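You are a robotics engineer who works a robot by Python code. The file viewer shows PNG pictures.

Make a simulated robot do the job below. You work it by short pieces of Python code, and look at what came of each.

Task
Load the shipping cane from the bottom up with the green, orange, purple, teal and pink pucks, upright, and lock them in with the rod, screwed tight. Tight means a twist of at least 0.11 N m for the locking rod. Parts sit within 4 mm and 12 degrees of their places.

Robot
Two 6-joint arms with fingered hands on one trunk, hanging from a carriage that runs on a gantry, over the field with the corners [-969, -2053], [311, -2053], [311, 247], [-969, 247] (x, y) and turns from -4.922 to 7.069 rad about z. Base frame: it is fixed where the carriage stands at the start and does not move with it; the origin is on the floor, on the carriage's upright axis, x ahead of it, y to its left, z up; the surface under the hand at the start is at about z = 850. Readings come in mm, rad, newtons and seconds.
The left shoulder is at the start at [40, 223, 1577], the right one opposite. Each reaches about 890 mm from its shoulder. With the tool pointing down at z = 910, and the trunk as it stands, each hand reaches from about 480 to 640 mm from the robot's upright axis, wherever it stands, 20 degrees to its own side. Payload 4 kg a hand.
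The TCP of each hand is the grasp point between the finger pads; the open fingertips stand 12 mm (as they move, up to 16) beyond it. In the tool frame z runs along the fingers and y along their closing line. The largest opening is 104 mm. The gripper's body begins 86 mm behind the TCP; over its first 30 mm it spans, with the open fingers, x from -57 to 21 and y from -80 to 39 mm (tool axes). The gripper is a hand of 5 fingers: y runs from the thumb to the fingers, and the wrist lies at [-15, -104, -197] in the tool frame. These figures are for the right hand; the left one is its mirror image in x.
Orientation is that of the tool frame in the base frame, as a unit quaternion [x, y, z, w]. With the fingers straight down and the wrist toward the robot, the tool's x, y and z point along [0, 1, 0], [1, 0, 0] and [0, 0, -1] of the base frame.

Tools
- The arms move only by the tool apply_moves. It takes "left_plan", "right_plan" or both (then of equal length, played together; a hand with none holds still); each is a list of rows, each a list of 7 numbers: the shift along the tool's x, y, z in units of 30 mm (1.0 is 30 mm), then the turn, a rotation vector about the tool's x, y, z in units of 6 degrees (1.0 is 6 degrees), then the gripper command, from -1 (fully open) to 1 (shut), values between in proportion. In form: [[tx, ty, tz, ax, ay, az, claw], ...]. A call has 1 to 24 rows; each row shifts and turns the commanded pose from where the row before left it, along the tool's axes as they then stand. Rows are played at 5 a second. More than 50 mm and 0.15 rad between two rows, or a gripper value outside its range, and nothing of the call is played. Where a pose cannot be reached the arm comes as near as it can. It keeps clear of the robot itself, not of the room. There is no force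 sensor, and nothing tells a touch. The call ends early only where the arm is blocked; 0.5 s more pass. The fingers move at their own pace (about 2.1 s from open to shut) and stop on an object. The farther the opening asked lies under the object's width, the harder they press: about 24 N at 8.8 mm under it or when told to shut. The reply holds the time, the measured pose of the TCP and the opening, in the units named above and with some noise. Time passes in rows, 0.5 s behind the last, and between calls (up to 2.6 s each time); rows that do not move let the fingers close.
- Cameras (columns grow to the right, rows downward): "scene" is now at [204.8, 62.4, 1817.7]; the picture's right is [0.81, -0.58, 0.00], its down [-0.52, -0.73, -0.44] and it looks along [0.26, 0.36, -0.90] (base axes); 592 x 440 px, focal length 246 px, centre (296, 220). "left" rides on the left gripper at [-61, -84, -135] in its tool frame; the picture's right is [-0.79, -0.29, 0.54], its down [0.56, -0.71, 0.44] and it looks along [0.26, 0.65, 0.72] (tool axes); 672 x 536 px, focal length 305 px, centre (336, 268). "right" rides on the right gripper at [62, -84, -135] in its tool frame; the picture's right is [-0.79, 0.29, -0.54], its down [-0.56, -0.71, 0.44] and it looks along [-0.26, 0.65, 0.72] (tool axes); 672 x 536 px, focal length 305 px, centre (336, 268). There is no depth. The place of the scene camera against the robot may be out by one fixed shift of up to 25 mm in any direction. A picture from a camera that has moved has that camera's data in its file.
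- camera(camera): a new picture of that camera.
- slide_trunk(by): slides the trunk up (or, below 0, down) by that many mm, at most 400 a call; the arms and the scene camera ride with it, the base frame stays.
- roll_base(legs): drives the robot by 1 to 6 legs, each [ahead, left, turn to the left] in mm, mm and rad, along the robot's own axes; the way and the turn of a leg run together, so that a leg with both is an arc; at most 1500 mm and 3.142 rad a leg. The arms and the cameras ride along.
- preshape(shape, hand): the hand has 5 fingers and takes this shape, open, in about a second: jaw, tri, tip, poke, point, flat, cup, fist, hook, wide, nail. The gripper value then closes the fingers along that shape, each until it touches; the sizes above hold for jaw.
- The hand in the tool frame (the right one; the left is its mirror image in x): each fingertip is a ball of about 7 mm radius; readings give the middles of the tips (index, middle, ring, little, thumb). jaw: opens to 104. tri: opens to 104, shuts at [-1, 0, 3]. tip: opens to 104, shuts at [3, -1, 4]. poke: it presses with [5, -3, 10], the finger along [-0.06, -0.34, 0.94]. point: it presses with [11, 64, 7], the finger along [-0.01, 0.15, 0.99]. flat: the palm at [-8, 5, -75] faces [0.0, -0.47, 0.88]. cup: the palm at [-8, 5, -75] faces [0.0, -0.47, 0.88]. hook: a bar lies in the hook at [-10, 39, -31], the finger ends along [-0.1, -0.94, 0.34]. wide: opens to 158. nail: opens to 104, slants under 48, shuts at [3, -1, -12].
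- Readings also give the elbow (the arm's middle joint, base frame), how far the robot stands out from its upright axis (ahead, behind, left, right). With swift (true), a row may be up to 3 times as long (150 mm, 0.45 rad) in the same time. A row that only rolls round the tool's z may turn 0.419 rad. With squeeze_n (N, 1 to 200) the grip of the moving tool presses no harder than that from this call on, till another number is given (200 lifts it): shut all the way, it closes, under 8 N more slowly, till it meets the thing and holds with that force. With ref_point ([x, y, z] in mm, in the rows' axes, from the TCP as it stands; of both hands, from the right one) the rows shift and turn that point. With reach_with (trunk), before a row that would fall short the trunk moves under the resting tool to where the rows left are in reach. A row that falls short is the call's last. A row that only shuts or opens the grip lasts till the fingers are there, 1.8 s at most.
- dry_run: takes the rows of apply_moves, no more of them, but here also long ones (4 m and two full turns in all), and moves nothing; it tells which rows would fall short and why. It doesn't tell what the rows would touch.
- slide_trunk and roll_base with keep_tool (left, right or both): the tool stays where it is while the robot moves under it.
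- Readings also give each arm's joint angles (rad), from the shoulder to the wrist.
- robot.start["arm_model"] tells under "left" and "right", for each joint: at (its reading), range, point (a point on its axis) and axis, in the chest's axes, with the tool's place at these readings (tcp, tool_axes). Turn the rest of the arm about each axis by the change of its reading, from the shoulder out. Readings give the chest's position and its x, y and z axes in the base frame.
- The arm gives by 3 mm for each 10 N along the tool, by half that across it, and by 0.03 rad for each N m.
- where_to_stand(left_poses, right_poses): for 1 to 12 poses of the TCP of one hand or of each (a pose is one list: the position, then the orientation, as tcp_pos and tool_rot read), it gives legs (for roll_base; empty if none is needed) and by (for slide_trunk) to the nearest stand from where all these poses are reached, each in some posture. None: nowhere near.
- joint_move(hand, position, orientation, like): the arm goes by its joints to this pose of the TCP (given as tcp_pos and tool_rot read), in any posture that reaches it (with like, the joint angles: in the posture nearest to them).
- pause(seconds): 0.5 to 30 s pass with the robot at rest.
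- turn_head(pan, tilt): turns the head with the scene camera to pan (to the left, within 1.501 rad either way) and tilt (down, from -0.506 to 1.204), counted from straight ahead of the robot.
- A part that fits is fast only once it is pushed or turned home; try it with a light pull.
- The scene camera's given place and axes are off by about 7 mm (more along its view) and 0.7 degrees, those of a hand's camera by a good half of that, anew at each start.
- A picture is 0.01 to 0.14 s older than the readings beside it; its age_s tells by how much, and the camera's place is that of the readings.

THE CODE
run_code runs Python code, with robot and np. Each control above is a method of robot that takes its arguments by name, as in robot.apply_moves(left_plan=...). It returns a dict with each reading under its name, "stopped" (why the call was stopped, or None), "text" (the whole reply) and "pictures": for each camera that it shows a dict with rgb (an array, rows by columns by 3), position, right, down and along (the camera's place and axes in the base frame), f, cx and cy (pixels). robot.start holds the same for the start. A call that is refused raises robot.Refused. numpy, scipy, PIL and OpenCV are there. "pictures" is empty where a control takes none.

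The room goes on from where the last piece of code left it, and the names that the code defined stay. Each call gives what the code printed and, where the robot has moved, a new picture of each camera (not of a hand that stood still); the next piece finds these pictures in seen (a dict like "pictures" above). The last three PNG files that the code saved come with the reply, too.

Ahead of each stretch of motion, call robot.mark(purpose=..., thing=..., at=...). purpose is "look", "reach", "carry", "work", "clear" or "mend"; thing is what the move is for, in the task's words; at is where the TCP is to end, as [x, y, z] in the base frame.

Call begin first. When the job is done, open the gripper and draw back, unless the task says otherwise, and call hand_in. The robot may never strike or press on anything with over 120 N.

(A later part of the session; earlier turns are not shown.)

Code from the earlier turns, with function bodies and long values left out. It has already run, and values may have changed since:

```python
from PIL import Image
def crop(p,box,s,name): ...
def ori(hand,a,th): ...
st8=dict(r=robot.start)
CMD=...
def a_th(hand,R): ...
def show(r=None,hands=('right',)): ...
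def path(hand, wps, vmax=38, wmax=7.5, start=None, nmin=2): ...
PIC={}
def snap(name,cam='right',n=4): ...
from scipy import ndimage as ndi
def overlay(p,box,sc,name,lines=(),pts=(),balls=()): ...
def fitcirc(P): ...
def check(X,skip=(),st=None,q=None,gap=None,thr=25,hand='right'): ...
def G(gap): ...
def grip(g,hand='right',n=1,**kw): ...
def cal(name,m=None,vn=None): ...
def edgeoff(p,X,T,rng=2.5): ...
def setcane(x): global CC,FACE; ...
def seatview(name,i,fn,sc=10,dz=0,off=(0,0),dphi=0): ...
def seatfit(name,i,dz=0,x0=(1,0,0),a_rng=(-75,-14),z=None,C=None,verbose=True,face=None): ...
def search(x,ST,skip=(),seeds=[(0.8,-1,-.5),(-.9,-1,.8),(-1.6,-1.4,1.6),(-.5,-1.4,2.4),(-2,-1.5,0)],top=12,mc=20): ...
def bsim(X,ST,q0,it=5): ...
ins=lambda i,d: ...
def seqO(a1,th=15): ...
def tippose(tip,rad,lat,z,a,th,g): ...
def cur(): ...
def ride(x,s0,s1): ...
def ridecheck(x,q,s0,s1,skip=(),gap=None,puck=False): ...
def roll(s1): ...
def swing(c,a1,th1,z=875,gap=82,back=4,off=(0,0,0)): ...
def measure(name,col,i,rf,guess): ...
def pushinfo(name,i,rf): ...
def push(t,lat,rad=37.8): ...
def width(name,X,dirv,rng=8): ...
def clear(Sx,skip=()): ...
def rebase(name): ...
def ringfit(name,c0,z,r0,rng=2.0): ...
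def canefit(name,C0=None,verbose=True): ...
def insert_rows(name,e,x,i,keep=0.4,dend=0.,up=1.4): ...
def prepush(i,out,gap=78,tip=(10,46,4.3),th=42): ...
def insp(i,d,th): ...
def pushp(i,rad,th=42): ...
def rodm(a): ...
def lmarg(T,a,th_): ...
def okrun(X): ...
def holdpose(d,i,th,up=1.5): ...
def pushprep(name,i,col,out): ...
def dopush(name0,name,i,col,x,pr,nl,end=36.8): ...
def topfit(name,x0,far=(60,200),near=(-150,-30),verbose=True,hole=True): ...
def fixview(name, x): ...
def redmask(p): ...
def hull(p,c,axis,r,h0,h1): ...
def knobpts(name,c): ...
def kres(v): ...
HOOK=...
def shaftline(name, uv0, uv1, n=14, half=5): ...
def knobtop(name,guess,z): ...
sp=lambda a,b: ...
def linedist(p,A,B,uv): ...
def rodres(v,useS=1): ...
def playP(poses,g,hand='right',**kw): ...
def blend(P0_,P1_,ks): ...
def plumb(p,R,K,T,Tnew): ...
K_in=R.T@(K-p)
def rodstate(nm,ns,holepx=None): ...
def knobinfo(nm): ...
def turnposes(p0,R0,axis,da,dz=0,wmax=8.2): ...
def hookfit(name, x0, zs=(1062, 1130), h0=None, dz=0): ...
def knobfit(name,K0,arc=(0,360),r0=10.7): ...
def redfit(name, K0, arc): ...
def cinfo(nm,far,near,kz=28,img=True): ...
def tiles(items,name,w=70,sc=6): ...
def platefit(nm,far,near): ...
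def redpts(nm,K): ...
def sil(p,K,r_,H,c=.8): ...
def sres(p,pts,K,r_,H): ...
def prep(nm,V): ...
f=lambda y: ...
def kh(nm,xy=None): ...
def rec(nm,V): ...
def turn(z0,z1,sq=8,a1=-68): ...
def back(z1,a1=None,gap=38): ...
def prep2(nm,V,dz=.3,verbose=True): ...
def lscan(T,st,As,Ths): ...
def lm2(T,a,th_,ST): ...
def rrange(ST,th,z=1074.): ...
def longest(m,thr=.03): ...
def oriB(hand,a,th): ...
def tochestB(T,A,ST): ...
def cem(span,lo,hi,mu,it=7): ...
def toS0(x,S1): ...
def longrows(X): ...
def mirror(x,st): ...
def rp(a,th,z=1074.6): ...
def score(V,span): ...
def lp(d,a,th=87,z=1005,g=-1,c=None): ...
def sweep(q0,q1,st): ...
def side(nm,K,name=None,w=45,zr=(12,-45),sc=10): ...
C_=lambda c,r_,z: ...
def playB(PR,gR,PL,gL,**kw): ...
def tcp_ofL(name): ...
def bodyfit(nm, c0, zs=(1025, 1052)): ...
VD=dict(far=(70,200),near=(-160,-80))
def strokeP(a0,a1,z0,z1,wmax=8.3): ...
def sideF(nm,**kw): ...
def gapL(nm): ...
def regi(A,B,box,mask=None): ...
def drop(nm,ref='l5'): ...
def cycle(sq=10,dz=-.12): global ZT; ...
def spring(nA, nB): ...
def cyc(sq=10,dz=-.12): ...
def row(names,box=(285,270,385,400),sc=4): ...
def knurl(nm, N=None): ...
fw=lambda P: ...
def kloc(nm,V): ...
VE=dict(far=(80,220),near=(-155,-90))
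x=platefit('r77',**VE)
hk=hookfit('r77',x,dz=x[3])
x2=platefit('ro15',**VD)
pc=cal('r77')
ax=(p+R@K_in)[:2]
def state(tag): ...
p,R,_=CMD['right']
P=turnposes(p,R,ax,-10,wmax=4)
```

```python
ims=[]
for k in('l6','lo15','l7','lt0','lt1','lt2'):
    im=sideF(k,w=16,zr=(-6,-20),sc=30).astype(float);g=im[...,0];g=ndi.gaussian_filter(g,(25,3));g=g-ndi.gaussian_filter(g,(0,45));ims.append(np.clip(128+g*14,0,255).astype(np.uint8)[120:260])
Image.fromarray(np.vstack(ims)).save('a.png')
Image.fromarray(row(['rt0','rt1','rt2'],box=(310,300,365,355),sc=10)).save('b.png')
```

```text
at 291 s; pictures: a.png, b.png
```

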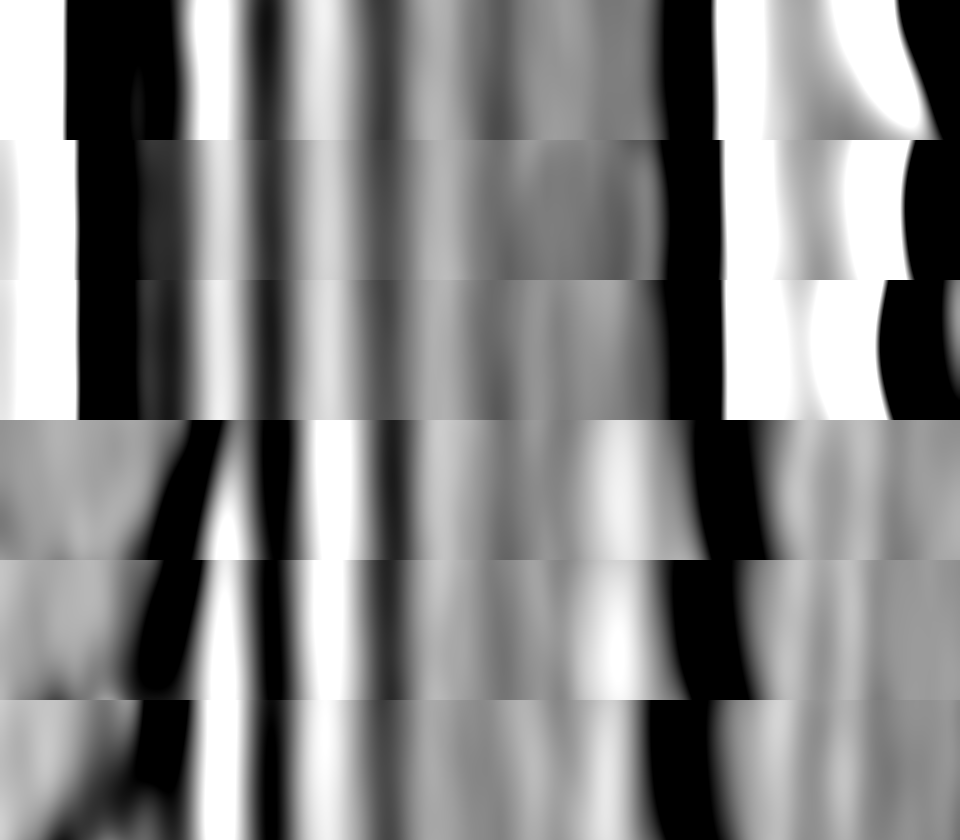

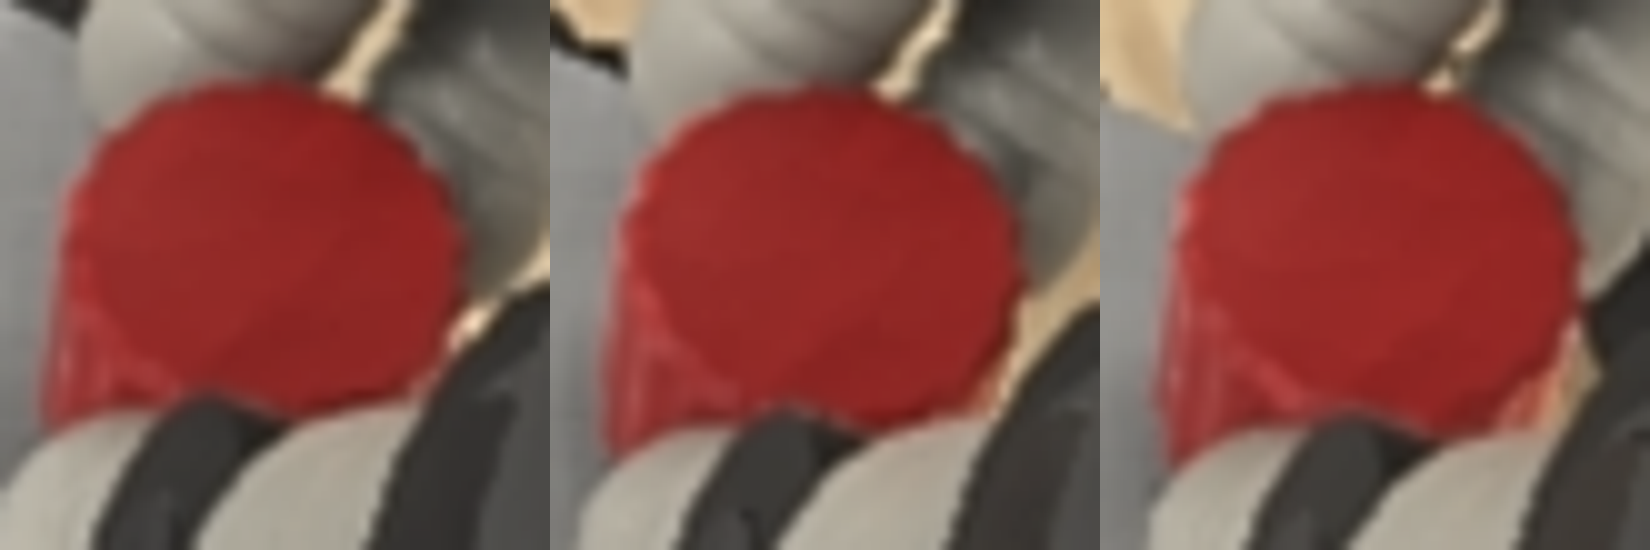

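```python
p,R,_=CMD['right'];P=turnposes(p,R,ax,-5,wmax=4)
robot.mark(purpose='work',thing='locking rod',at=[float(v) for v in P[-1][0]])
playP(P,1.);state('t3');show()
r=grip(G(42));snap('lt4','left',n=8);snap('rt4',n=8);sR=spring('rt3','rt4');sL=spring('lt3','lt4');print('R',sR,'L',sL);print('left moved',spring('l7','lt4')[0])
print('twist by right',np.radians(.13-sR[0][2])/.03,'by left',np.radians(sL[0][2])/.03)
ims=[]
for k in('l7','lt2','lt3','lt4'):
    im=sideF(k,w=16,zr=(-6,-20),sc=30).astype(float);g=im[...,0];g=ndi.gaussian_filter(g,(25,3));g=g-ndi.gaussian_filter(g,(0,45));ims.append(np.clip(128+g*14,0,255).astype(np.uint8)[120:260])
Image.fromarray(np.vstack(ims)).save('a.png');Image.fromarray(row(['rt2','rt3','rt4'],sc=5)).save('b.png')
```

```text
t3 tips [  5.9   9.3   4.3  -9.8  11.4   3.9   0.2 -18.    2.4] gap 12.7
   left moved [-0.04  -0.05  -0.265  0.15  -0.413  0.328]
   knurl [ 0.731 -3.718 10.034] -3.9 1.11
right [ 438.5  423.1 1073.1] a,th,roll [-43.255  27.98    1.776] gap 12.7 err [2.554 2.501 0.249] q [ 0.354 -0.176  1.85   0.096 -1.436  0.367]
stopped None t 292.3 stand [  -3.8      9.6     57.351 1400.9  ]
R (array([-0.106,  0.129, -0.27 ,  0.358, -0.667,  0.034]), np.float64(0.1312739501229681)) L (array([ 0.025, -0.043,  0.163, -0.302,  0.192, -0.238]), np.float64(0.1091466895285477))
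left moved [-0.033 -0.1   -0.111 -0.183 -0.141  0.114]
twist by right 0.23289554111240215 by left 0.09463252921119951
at 294 s; pictures: scene, right, a.png, b.png
```

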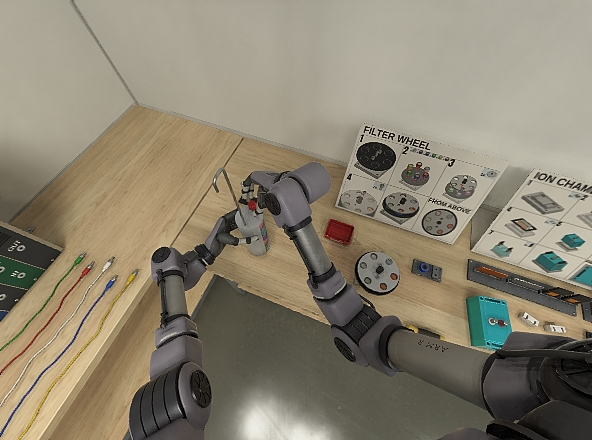

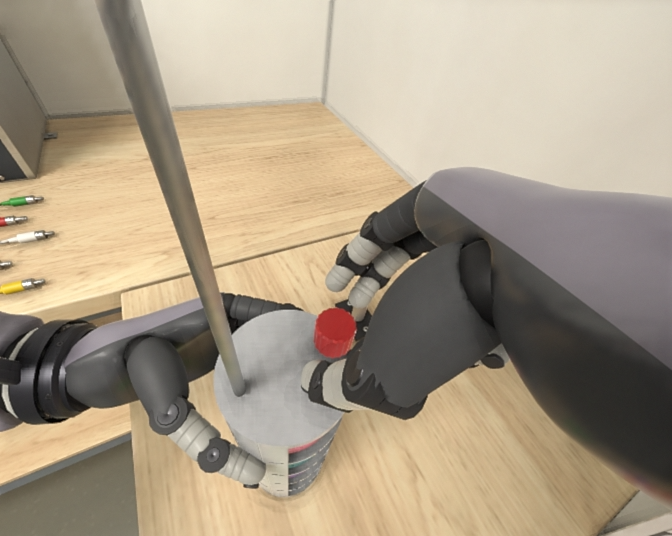

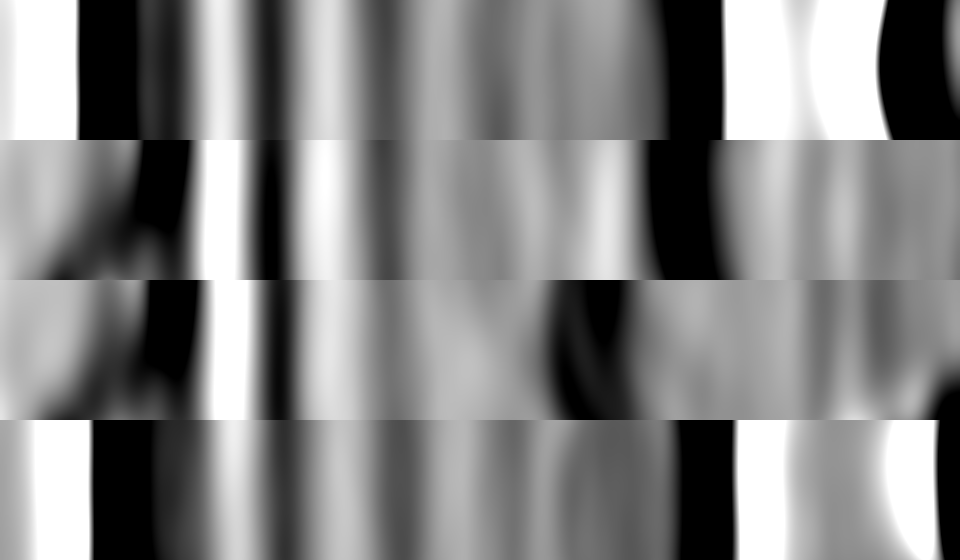

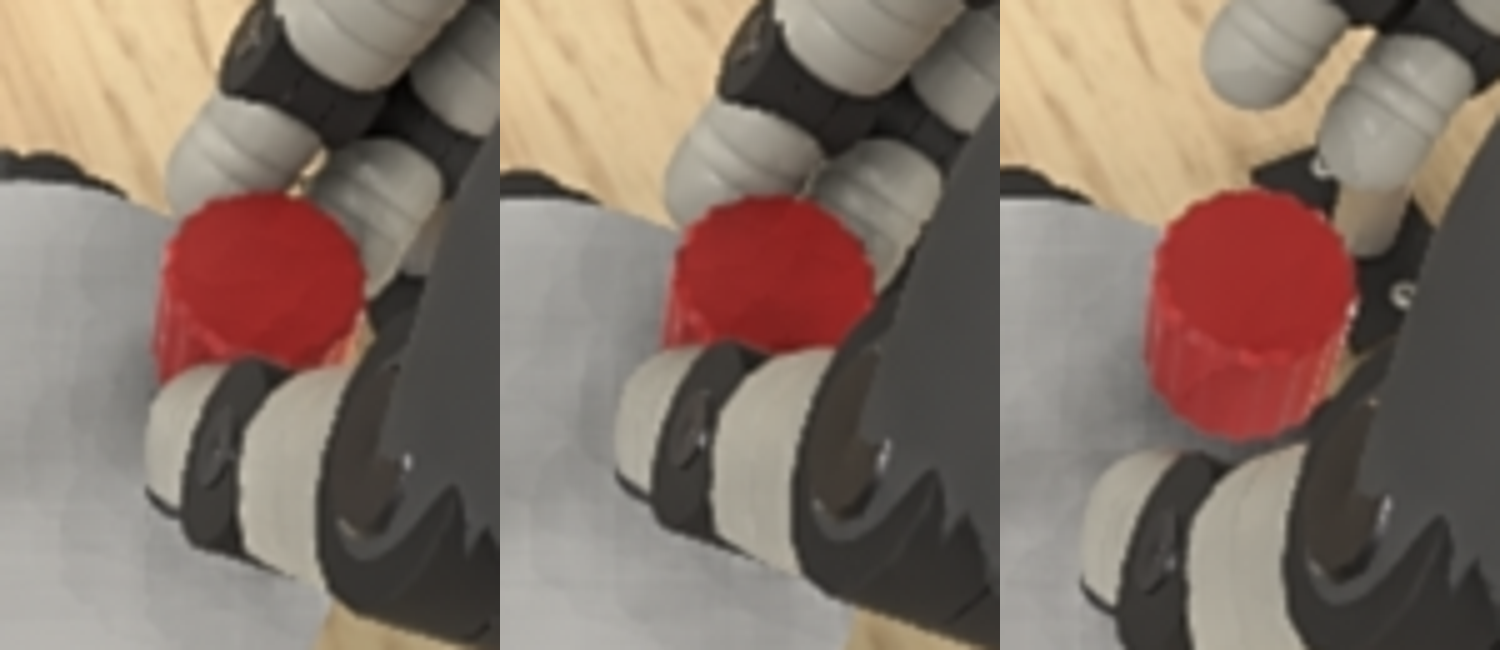

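```python
setcane([407,418,4]);HOOK[:,:2]+=np.array([380.9,416.3])-HOOK[0,:2];CCn=np.array([407.,416.])
pL,RL,_=CMD['left'];XL=path('left',[lp(50,130.5,z=1005),lp(100,139,z=1011),lp(170,149,z=1024)],vmax=30,start=[*pL,*a_th('left',RL)[:2],-1])
PL=[(pL,RL)]*5+[(x[:3],ori('left',x[3],x[4])) for x in XL];n=len(PL)
p,R,_=CMD['right'];a,th,_=a_th('right',R)
XR=path('right',[[p[0]+5,p[1]-4,p[2]+30,a+2,th,G(50)],[480,385,1135,-30,30,G(60)],[530,330,1150,-12,33,G(70)]],vmax=16,start=[*p,a,th,G(42)])
print(len(XR),n);check(XR,thr=60);check(XL,hand='left',thr=0);PR=[(x[:3],ori('right',x[3],x[4])) for x in XR]
robot.mark(purpose='clear',thing='shipping cane',at=[float(v) for v in PR[-1][0]])
r=playB(PR,list(XR[:,5]),PL,-1);show(r,('right','left'));snap('r78',n=8);snap('l8','left',n=8);snap('s78','scene',n=6)
```

```text
13 13
13 rows ikerr 0.0 margin 0.01 at 0 dq 0.13 {'h:cane': (14, 0), 'h:hook': (26, 0)} qend [ 0.536  0.506  1.752  1.178 -1.63   0.19 ]
8 rows ikerr 0.0 margin 0.08 at 0 dq 0.16 {'h:cane': (-9, 0)} qend [ 0.176  0.012  1.534  1.42  -0.912  0.179]
right [ 531.7  331.6 1149.2] a,th,roll [-11.921  32.808  -0.159] gap 68.2 err [ 1.7  1.6 -0.8] q [ 0.55   0.494  1.735  1.162 -1.641  0.178]
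left [ 263.4  503.6 1024.8] a,th,roll [148.983  86.859   0.199] gap 96.1 err [2.118 0.044 0.8  ] q [ 0.185  0.009  1.524  1.414 -0.913  0.178]
stopped None t 297.1 stand [  -3.9      9.2     57.346 1400.9  ]
at 308 s; pictures: scene, right, left
```

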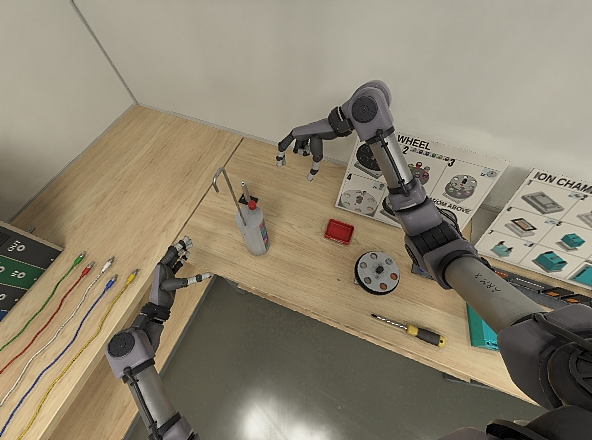

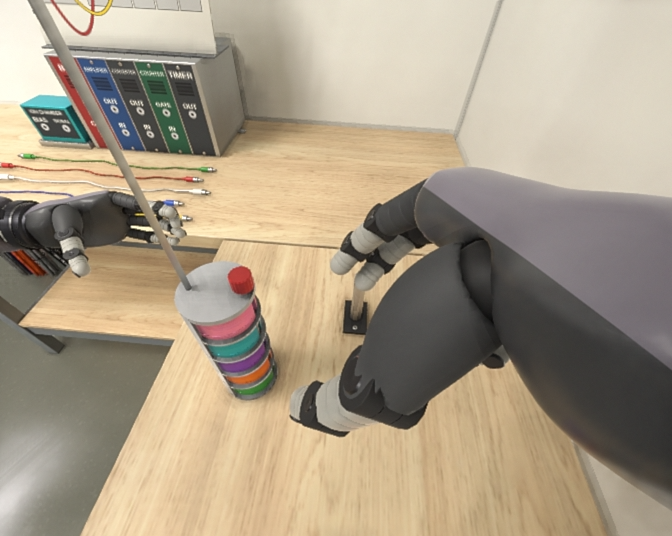

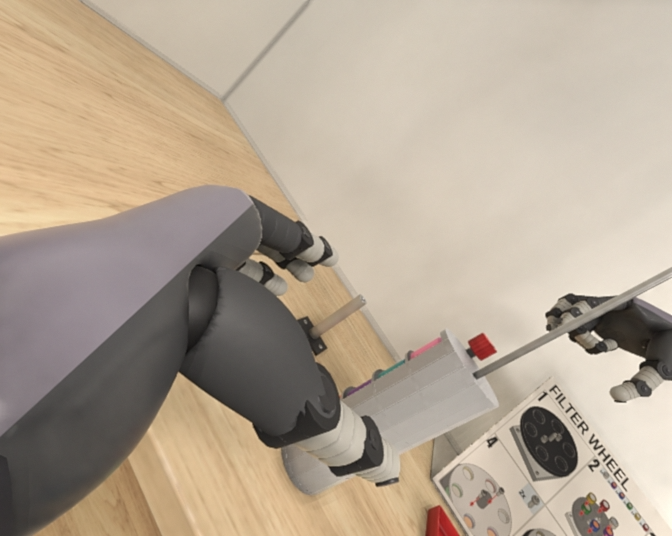

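```python
x=platefit('r78',far=(60,200),near=(-140,-50));hk=hookfit('r78',x,dz=x[3]);print(x,hk,'moved',np.hypot(x[0]-412.5,x[1]-416.7))
pc=cal('r78');crop(PIC['r78'],(160,245,310,415),6,'a.png')
overlay(pc,(160,245,310,415),6,'b.png',lines=[C_(x,37.4,1054.9+x[3]),C_(x,37.4,850.5+x[3])])
Image.fromarray(np.hstack([side(k,np.array([435,419,1080.]),w=55,zr=(15,-130),sc=6) for k in('l1','l8')])).save('c.png');print(st8['r']['left_finger_gap'])
```

```text
[406.566 416.998   4.      0.746] (array([380.647, 415.614,   2.965]), np.float64(3.0561396036503496), np.float64(25.956057478542423)) moved 5.941382441373727
96.1
at 308 s; pictures: a.png, b.png, c.png
```

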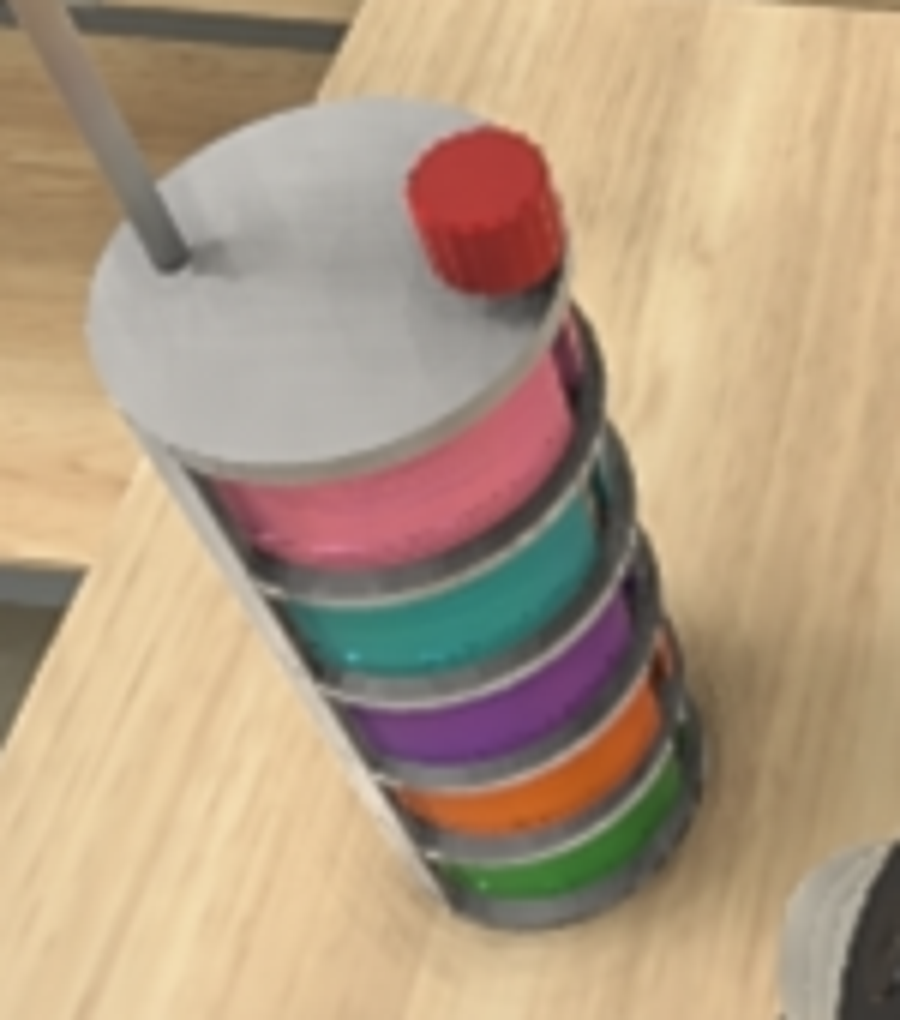

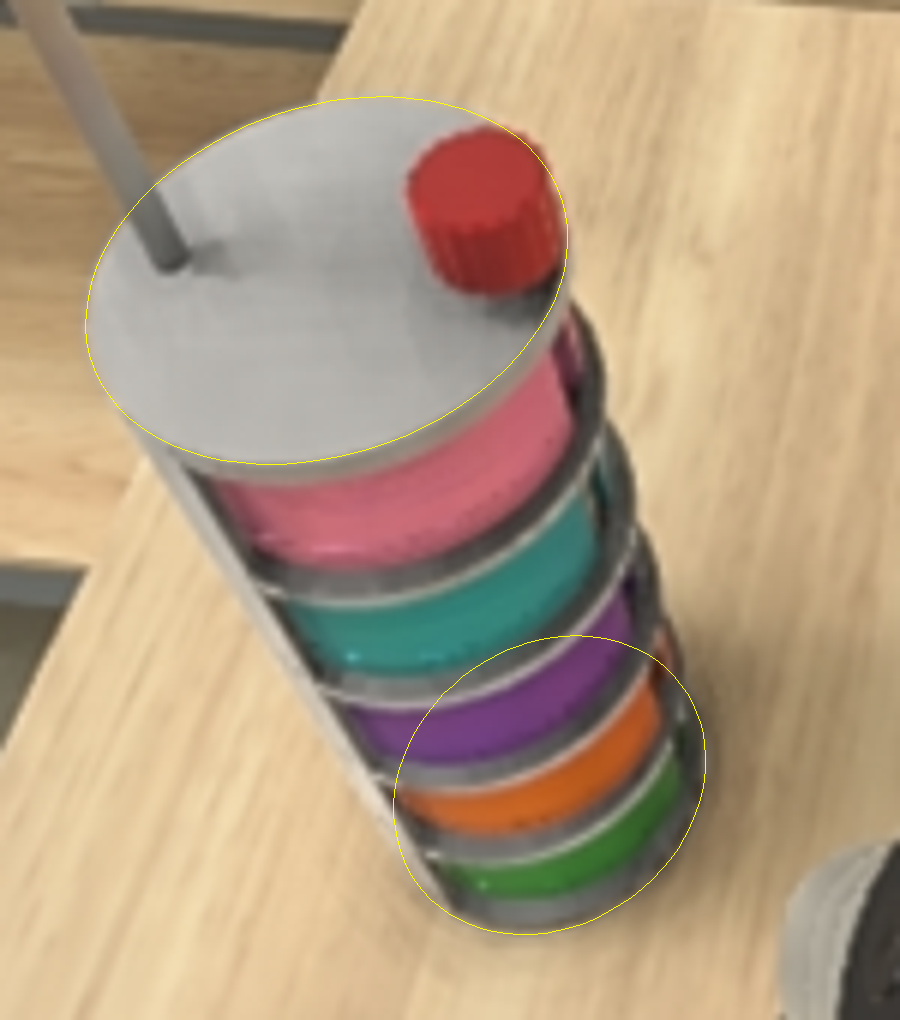

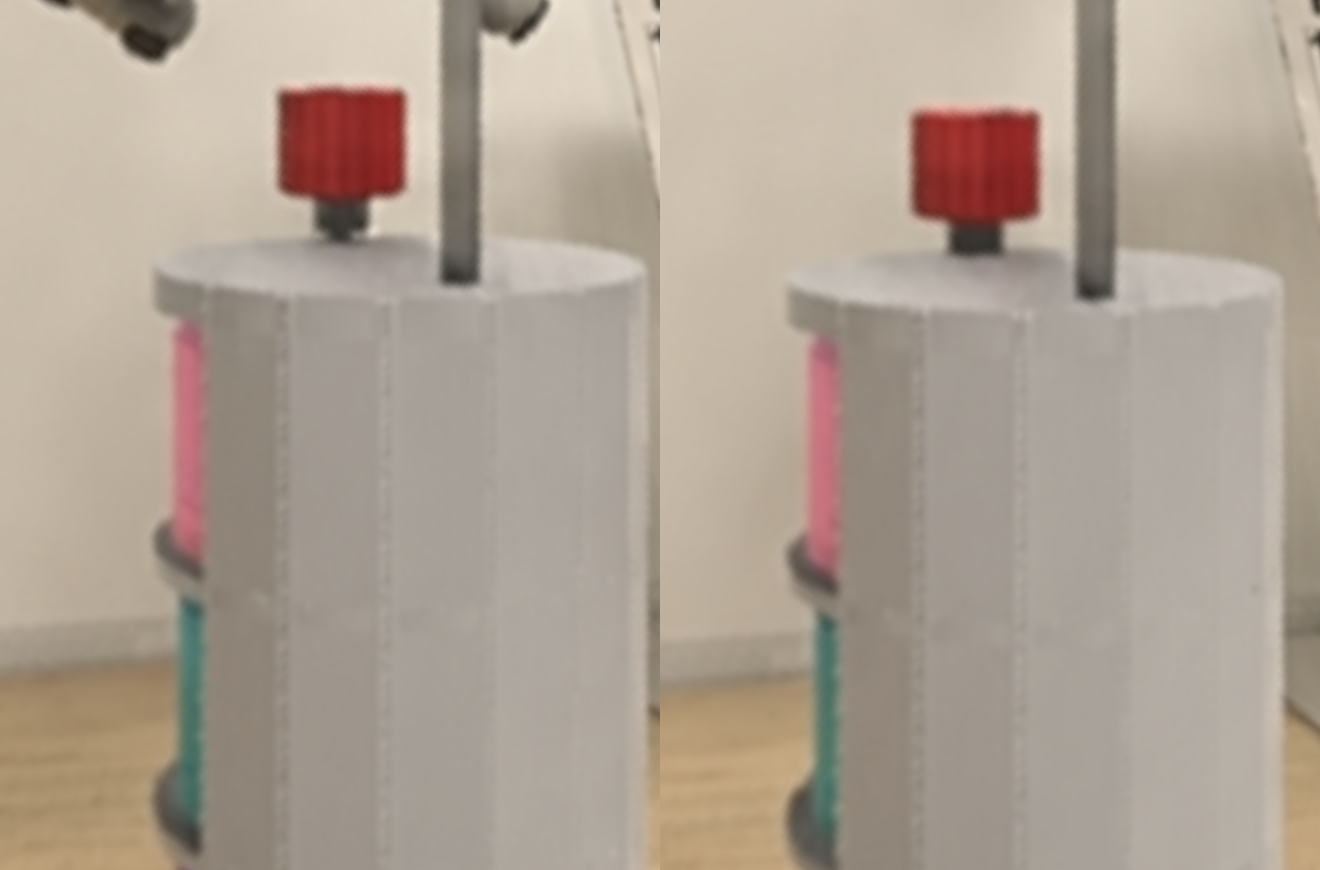

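Request:
hand_in()

```text
Handed in.
```

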